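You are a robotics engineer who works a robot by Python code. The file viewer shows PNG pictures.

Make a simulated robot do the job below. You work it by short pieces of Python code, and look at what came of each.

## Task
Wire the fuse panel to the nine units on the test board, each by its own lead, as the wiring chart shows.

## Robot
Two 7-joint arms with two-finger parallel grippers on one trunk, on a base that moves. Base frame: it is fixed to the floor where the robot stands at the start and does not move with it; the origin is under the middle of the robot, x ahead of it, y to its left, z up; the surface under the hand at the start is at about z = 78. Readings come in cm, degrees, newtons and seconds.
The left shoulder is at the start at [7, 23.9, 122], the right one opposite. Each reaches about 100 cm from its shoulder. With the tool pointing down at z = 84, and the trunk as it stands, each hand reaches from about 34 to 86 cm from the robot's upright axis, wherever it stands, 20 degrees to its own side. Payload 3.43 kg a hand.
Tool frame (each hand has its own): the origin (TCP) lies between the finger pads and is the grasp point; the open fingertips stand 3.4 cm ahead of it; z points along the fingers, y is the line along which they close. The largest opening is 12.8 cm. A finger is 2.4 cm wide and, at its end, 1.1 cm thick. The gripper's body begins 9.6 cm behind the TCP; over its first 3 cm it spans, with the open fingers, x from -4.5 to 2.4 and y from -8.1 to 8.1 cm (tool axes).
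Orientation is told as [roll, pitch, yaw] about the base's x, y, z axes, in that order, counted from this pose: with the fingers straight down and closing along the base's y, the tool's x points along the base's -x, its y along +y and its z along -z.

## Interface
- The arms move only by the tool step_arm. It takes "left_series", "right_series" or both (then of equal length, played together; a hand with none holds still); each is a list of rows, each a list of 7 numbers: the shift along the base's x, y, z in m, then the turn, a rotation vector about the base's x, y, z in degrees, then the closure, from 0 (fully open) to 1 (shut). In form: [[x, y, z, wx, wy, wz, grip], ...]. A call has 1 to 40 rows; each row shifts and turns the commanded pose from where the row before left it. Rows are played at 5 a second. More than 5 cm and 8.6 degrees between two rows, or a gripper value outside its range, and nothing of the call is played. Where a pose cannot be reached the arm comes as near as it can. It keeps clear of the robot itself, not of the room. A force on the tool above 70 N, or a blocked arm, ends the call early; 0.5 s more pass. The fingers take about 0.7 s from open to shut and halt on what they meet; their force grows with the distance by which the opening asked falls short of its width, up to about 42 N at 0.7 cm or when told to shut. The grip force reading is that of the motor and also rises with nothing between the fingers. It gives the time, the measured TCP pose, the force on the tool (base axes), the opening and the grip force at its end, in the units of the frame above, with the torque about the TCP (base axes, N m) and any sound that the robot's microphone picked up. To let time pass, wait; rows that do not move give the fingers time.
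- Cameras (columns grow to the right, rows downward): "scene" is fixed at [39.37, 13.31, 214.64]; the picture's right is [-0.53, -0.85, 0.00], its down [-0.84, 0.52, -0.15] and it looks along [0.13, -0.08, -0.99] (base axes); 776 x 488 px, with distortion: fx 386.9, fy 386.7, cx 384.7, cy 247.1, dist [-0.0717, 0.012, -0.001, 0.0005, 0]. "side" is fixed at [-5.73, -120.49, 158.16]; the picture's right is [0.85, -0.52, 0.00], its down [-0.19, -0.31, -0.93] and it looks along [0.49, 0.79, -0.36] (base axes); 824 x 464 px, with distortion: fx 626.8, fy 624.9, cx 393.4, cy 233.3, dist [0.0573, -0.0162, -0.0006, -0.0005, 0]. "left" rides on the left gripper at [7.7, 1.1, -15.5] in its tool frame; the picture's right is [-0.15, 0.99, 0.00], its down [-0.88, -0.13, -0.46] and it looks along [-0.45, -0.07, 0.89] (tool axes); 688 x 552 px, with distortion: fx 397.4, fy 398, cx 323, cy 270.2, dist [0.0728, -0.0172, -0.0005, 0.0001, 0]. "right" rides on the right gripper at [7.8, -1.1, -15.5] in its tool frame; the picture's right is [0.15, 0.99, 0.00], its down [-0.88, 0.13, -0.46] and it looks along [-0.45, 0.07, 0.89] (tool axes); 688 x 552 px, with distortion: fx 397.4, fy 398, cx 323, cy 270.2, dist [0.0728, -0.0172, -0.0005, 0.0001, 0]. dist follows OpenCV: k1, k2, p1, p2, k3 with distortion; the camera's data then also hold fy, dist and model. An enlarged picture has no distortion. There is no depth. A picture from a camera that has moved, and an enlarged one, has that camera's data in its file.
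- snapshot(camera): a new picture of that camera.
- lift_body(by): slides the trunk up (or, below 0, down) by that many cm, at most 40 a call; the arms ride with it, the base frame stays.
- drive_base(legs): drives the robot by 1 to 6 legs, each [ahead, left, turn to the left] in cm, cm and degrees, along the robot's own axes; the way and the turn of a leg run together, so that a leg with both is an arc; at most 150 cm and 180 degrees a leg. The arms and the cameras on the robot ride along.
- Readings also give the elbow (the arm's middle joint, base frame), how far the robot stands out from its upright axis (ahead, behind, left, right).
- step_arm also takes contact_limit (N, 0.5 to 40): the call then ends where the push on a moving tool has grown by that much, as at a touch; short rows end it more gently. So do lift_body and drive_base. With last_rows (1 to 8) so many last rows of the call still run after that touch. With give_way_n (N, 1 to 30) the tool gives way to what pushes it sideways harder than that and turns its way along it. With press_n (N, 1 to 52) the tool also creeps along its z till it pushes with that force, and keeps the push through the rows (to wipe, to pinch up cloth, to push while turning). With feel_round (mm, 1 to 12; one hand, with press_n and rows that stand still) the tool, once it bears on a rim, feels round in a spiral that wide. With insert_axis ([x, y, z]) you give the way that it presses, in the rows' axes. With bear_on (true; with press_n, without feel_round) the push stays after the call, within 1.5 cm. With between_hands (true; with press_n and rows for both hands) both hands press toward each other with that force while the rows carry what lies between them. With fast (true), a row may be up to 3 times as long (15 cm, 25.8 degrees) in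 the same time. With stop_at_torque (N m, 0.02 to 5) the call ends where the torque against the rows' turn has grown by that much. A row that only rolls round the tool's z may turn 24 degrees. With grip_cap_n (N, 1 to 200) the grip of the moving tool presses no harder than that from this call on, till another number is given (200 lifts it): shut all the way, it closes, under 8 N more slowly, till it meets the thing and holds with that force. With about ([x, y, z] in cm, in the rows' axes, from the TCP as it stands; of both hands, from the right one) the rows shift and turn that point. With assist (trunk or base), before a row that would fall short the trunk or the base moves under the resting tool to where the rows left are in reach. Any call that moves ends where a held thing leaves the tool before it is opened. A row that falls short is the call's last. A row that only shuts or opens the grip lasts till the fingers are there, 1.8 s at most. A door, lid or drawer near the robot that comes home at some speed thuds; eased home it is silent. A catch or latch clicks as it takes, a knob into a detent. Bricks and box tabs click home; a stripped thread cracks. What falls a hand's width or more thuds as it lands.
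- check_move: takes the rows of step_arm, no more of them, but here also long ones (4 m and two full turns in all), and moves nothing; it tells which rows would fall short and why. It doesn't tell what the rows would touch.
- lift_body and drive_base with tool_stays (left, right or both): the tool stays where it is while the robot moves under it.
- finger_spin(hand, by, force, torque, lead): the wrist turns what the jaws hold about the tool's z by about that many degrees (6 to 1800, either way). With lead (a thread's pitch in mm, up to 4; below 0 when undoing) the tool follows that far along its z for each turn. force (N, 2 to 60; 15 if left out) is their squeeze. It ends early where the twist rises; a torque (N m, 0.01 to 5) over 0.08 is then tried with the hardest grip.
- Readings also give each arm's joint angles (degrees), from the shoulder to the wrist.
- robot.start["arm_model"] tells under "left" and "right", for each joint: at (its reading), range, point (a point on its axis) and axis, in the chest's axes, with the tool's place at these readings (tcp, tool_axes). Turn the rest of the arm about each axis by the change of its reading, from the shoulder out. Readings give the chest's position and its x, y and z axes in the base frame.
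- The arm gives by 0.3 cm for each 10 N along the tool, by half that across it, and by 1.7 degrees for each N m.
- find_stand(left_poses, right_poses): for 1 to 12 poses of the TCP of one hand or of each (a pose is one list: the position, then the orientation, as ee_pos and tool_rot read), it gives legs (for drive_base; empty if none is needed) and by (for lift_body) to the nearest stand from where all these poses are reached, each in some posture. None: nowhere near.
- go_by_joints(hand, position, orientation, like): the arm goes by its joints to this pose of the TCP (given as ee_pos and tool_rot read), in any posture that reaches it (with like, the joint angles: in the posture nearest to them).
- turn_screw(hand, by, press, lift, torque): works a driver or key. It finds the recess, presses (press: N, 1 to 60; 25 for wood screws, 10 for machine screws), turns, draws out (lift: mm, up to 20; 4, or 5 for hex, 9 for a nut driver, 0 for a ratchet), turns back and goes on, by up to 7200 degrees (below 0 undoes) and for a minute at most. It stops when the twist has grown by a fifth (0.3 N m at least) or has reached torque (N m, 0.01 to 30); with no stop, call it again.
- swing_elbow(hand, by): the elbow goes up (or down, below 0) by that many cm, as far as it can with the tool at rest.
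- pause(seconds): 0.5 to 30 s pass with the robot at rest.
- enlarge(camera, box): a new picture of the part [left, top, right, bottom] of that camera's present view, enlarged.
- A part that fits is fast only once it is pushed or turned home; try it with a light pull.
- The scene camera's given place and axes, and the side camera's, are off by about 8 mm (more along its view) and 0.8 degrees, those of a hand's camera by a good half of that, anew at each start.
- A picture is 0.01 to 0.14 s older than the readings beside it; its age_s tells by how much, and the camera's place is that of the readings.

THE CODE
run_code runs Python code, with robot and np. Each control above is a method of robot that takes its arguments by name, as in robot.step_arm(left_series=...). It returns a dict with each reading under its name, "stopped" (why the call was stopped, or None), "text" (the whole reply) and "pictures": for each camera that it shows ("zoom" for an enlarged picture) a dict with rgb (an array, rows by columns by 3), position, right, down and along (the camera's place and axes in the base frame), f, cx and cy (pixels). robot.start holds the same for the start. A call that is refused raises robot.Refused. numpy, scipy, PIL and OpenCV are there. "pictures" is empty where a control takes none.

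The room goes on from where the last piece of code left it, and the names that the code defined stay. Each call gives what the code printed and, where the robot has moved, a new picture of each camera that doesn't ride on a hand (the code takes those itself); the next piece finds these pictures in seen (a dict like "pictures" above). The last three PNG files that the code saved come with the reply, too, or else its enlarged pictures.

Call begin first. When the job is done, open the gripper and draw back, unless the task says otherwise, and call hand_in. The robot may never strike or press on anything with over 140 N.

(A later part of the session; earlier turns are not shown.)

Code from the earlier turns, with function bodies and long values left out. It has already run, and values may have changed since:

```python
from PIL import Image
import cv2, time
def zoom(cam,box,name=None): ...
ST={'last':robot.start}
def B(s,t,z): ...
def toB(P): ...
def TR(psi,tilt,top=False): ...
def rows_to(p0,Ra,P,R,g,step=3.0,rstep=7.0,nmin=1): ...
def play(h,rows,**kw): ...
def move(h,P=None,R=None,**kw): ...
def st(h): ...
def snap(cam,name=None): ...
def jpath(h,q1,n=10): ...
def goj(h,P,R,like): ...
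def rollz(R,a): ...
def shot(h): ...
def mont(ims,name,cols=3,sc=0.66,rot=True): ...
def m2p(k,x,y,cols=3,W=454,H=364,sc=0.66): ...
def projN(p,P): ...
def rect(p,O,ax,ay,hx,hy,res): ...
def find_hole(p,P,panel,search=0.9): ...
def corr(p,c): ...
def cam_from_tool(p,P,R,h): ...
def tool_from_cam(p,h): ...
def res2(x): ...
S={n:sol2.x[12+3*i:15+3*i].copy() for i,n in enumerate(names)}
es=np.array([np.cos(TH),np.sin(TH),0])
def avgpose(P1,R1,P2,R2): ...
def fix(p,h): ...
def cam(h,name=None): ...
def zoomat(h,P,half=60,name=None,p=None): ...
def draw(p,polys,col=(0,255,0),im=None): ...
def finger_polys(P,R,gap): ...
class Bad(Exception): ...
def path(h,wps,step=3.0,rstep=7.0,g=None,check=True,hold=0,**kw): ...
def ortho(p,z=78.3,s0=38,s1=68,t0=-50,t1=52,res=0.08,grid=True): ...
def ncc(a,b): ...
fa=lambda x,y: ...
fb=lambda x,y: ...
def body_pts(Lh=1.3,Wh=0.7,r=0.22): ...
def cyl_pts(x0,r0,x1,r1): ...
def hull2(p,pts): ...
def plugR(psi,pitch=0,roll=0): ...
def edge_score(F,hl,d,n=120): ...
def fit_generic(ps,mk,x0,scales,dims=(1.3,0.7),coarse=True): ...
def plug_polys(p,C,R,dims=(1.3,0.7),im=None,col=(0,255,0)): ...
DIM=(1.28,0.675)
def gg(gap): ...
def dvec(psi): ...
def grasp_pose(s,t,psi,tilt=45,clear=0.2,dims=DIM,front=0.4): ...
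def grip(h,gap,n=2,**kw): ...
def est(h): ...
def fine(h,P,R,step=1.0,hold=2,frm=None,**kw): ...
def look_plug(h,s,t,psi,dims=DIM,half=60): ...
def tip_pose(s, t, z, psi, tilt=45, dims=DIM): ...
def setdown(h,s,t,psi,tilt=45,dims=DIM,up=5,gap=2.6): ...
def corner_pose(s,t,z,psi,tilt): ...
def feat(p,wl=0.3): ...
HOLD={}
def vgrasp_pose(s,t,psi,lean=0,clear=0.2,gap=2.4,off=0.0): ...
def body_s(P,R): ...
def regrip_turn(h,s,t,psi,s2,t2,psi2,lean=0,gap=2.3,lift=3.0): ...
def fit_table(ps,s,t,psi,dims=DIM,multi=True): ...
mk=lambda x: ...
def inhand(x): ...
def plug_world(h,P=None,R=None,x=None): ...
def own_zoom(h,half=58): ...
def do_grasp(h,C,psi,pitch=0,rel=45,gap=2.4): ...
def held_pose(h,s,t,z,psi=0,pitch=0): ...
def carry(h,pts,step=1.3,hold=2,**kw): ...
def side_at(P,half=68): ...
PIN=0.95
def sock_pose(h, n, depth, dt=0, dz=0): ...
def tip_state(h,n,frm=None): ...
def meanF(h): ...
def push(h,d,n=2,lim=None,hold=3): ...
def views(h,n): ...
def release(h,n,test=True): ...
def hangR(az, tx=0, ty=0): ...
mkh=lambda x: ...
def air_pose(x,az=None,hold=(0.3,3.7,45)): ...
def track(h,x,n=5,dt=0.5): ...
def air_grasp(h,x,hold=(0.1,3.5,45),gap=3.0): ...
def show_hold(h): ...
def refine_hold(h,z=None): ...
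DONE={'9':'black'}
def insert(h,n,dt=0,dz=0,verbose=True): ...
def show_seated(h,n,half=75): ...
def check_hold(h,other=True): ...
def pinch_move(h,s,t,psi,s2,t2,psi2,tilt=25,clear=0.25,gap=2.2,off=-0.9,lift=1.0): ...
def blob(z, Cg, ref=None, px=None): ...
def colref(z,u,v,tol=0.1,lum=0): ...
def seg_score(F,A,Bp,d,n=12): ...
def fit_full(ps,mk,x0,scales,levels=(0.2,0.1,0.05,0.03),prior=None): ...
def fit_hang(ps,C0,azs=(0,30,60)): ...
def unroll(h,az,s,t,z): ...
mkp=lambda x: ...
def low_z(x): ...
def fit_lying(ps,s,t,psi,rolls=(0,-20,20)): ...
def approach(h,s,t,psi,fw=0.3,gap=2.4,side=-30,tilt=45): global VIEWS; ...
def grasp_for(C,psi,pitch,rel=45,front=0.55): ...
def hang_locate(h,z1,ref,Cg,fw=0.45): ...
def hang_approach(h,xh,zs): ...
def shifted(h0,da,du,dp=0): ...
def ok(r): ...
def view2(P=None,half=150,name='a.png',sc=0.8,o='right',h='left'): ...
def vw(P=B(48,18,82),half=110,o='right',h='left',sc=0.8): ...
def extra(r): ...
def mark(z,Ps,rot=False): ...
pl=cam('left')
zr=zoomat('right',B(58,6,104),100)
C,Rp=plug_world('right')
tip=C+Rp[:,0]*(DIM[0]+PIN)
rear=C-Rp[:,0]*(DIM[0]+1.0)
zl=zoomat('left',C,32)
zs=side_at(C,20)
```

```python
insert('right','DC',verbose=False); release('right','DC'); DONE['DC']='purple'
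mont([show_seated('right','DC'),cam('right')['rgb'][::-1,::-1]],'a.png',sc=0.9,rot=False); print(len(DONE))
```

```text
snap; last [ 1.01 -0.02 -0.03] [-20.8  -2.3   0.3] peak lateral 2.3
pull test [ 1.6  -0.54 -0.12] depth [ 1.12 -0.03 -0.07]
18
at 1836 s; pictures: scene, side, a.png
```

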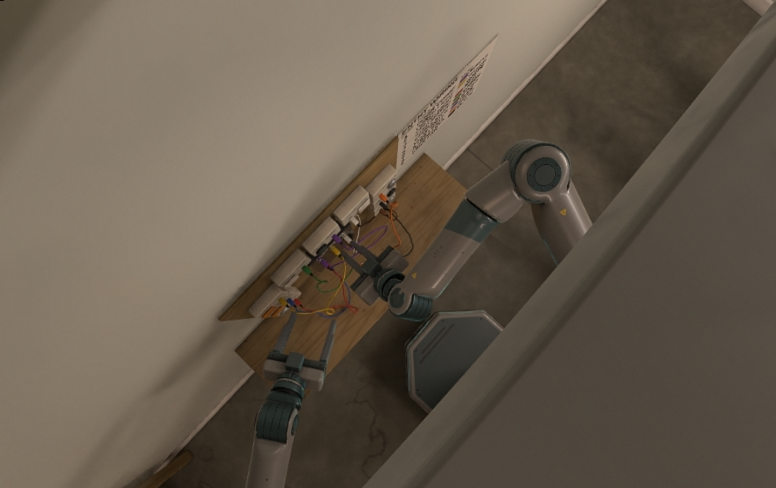

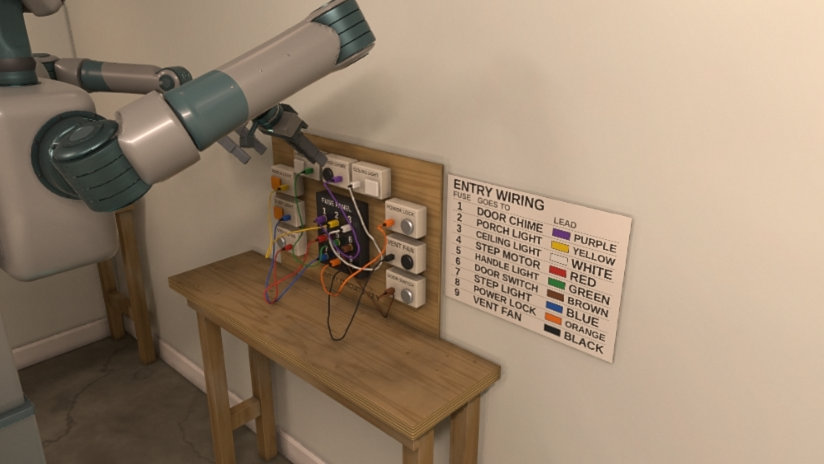

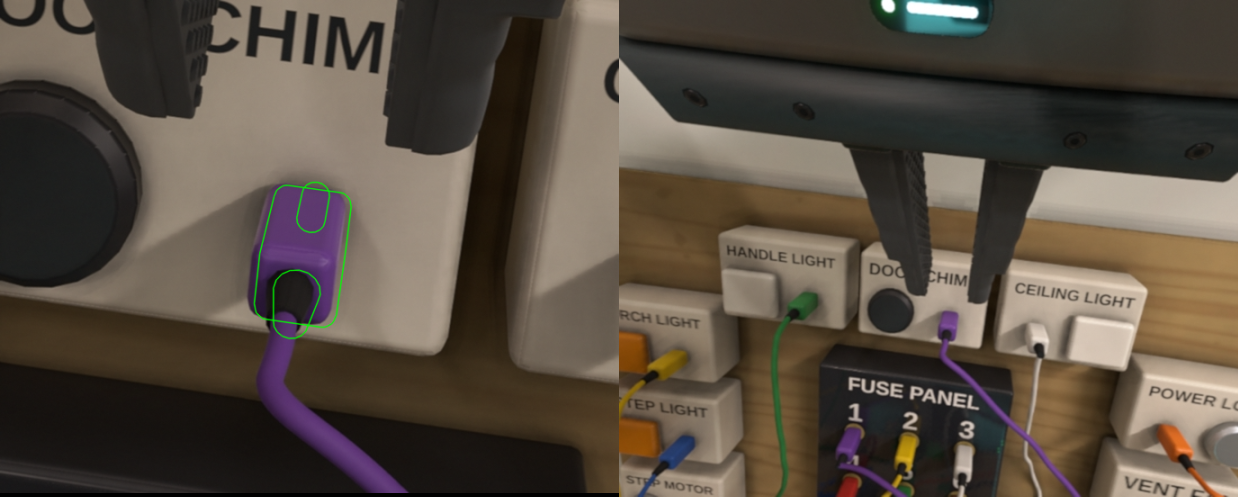

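```python
ok(path('right',[(B(48,-3,128),TR(0,42)),(B(45,-10,140),TR(10,40))],step=2,hold=1)); grip('right',12)
ok(path('left',[(B(46,26,124),TR(-45,42))],step=2,hold=2))
ST['last']=robot.pause(seconds=2)
names=['1','2','3','4','5','6','7','8','9','DC','PL','CL','SM','HL','DS','SL','PK','VF']
ims=[]
for n in names:
    z=side_at(S[n]-1.3*es,14); im=plug_polys(z,S[n]-es*DIM[0],plugR(0),DIM); im=np.ascontiguousarray(im[:,120:-120]); cv2.putText(im,n+' '+DONE[n],(10,40),0,1.3,(255,255,255),3); ims.append(im)
mont(ims,'a.png',cols=6,sc=0.48,rot=False)
z=side_at(B(58,2,100),115); Image.fromarray(np.asarray(z['rgb'])).resize((1400,782),Image.LANCZOS).save('b.png')
```

```text
at 1844 s; pictures: scene, side, a.png, b.png
```

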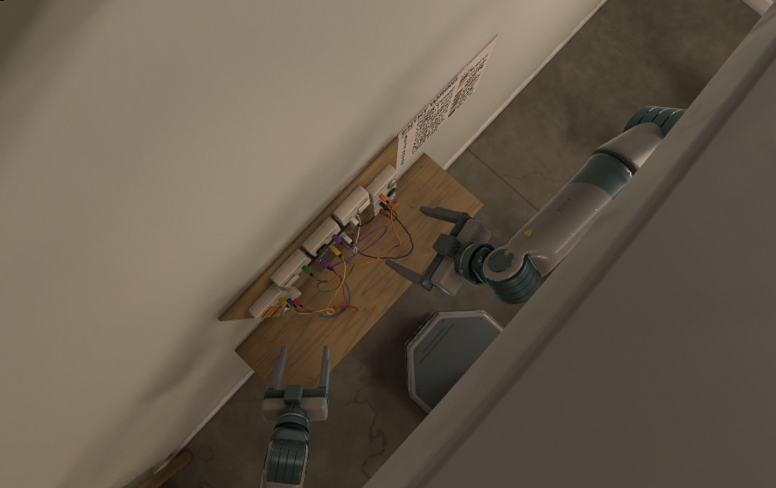

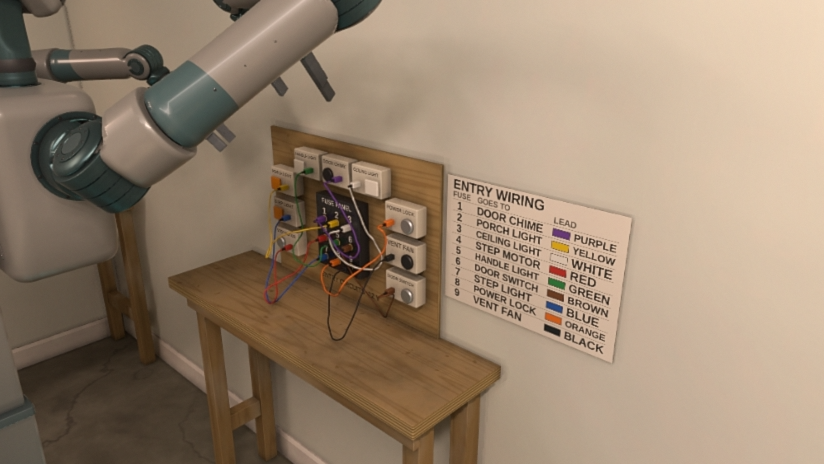

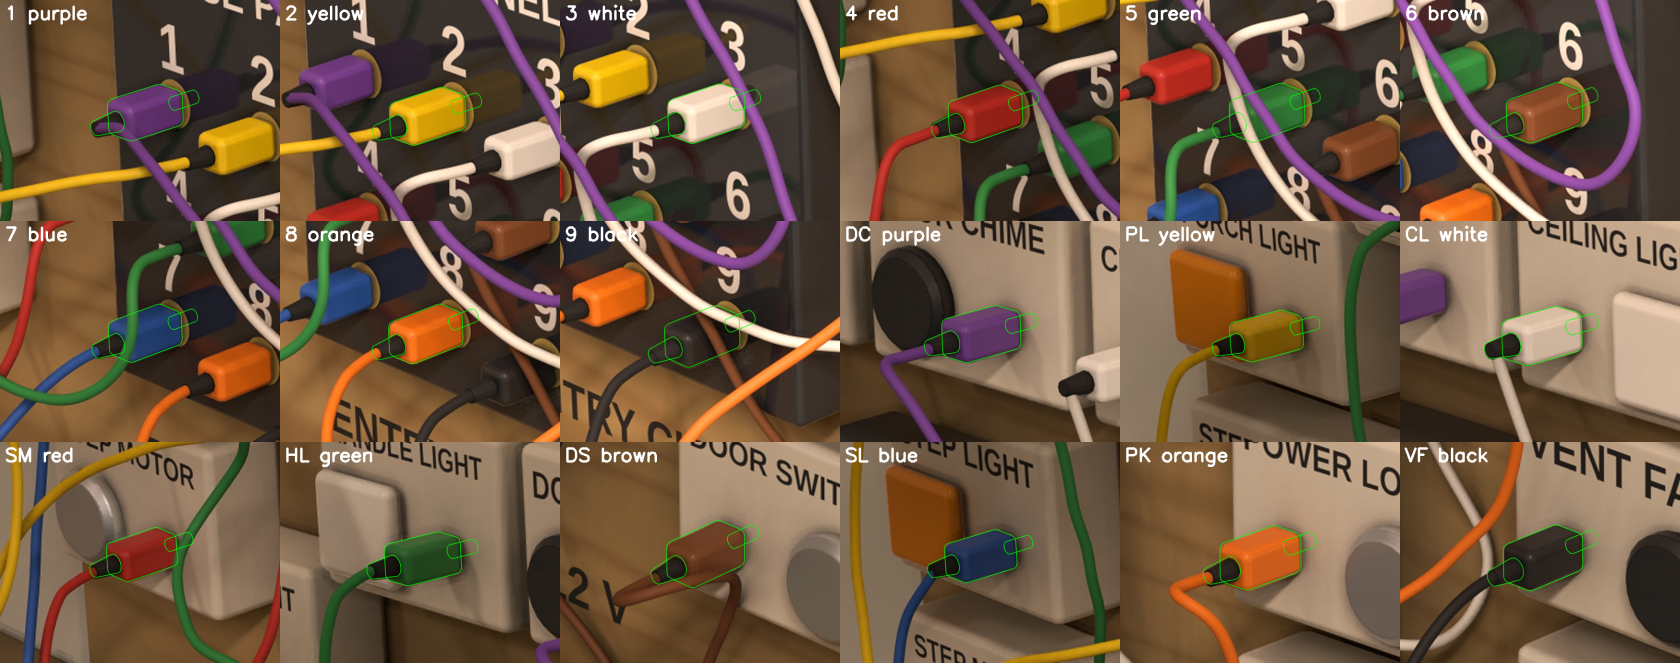

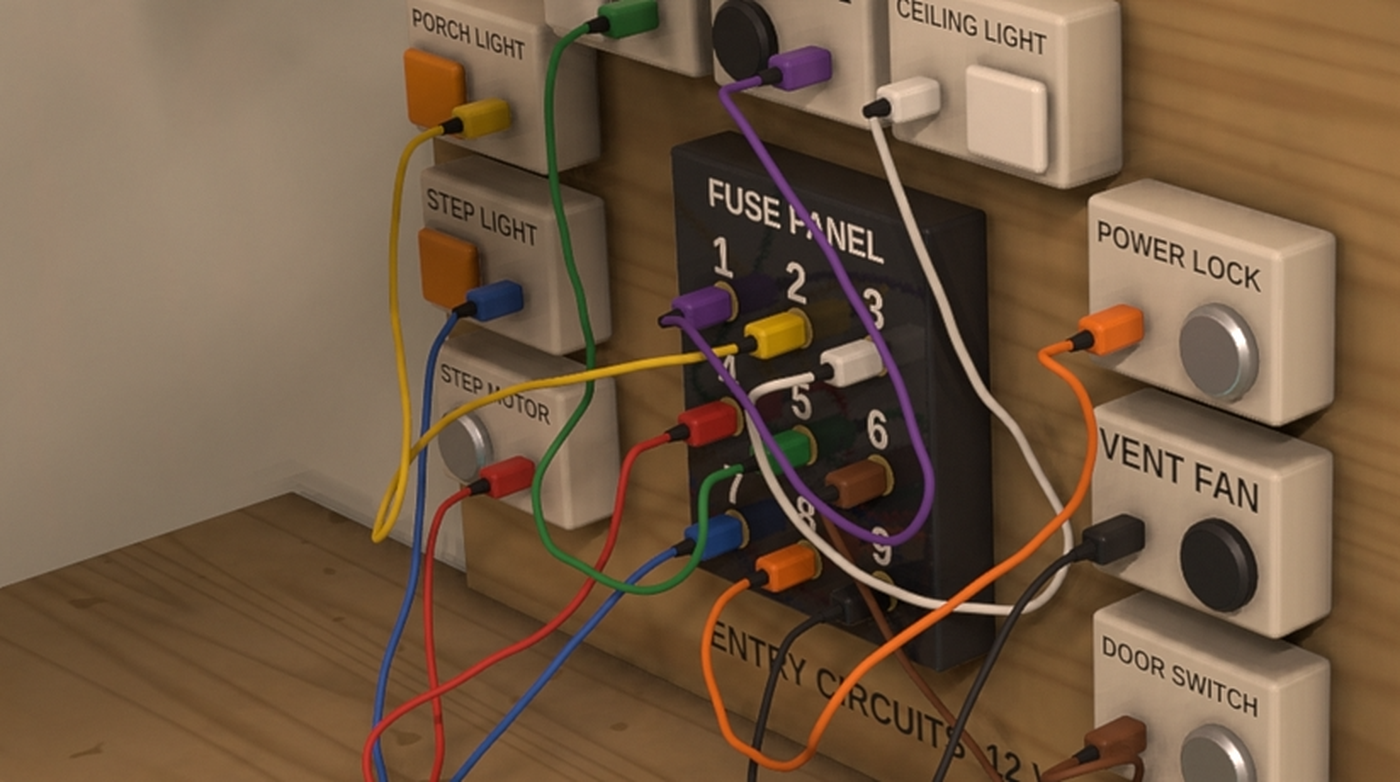

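```python
ok(move('left',B(40,38,132),TR(-30,28),g=0.0,step=2,hold=2))
ok(move('right',B(40,-14,142),TR(15,35),g=0.0,step=2,hold=2))
ST['last']=robot.pause(seconds=3)
st('left'); st('right')
z=zoom('side',[440,165,650,370]); z2=zoom('side',[235,130,455,350])
mont([z2['rgb'],z['rgb']],'a.png',sc=1.0,rot=False)
print([l for l in ST['last']['text'].split('\n') if 'stops' in l or 'heard' in l])
```

```text
left B [ 39.93  38.   132.26] rpy [0.0, -28.3, -15.6] F [ 0.26 -0.58  0.  ] gap 12.76 0.0 q [123.6, 78.0, -93.4, 124.6, 103.9, -82.9, 18.7] elb [  7.26  65.42 140.83]
right B [ 39.94 -13.95 141.78] rpy [0.2, -35.0, 29.1] F [0.68 0.24 0.3 ] gap 12.76 0.0 q [137.2, 43.9, -93.9, 129.2, 101.1, -79.9, 73.3] elb [ 21.16 -51.   158.23]
['stops so far: 1, the hardest at 74 N']
at 1851 s; pictures: scene, side, a.png
```

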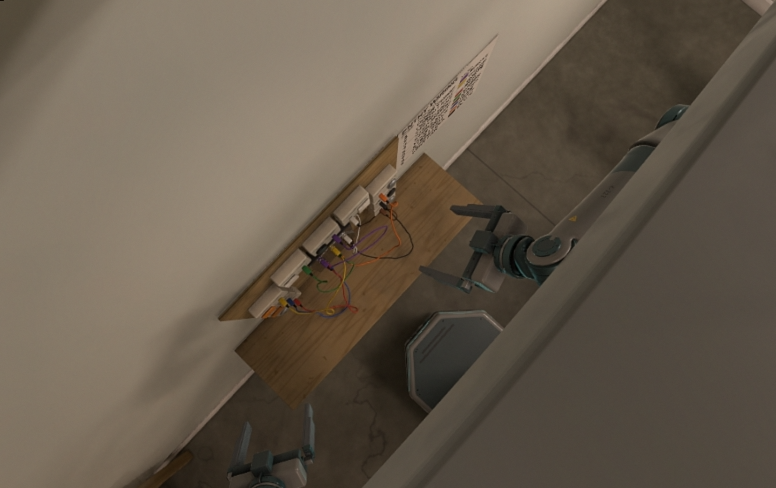

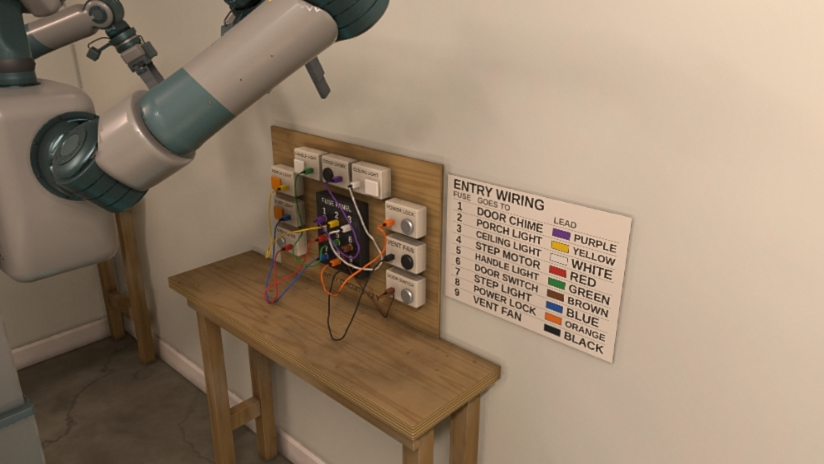

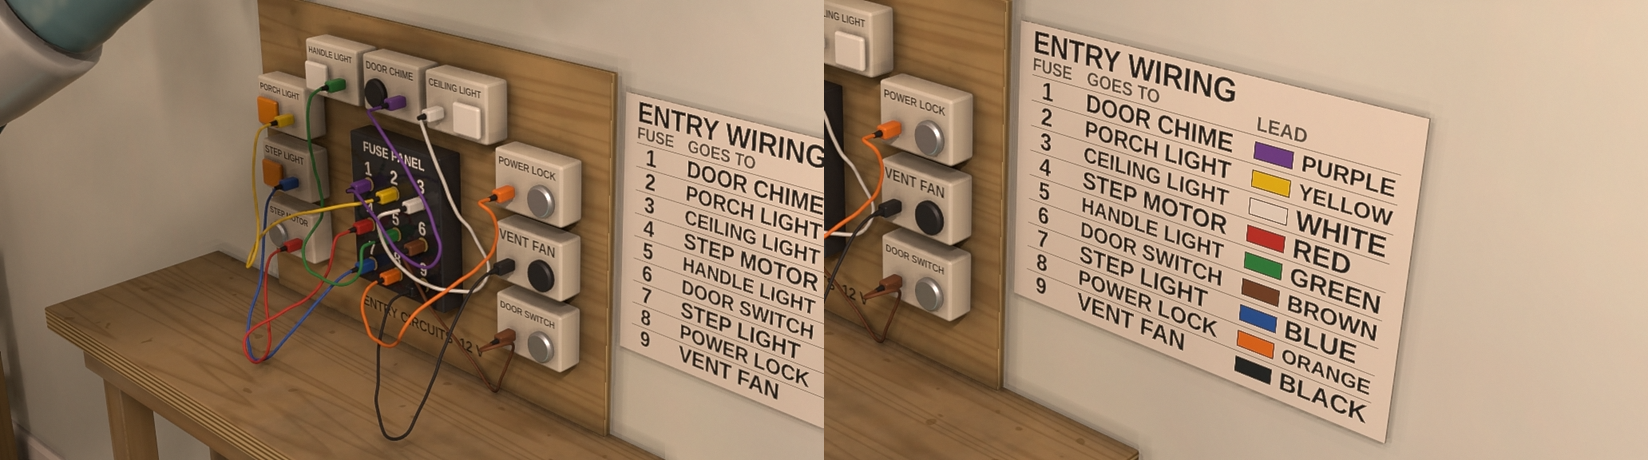

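Request:
hand_in()

```text
Handed in.
```

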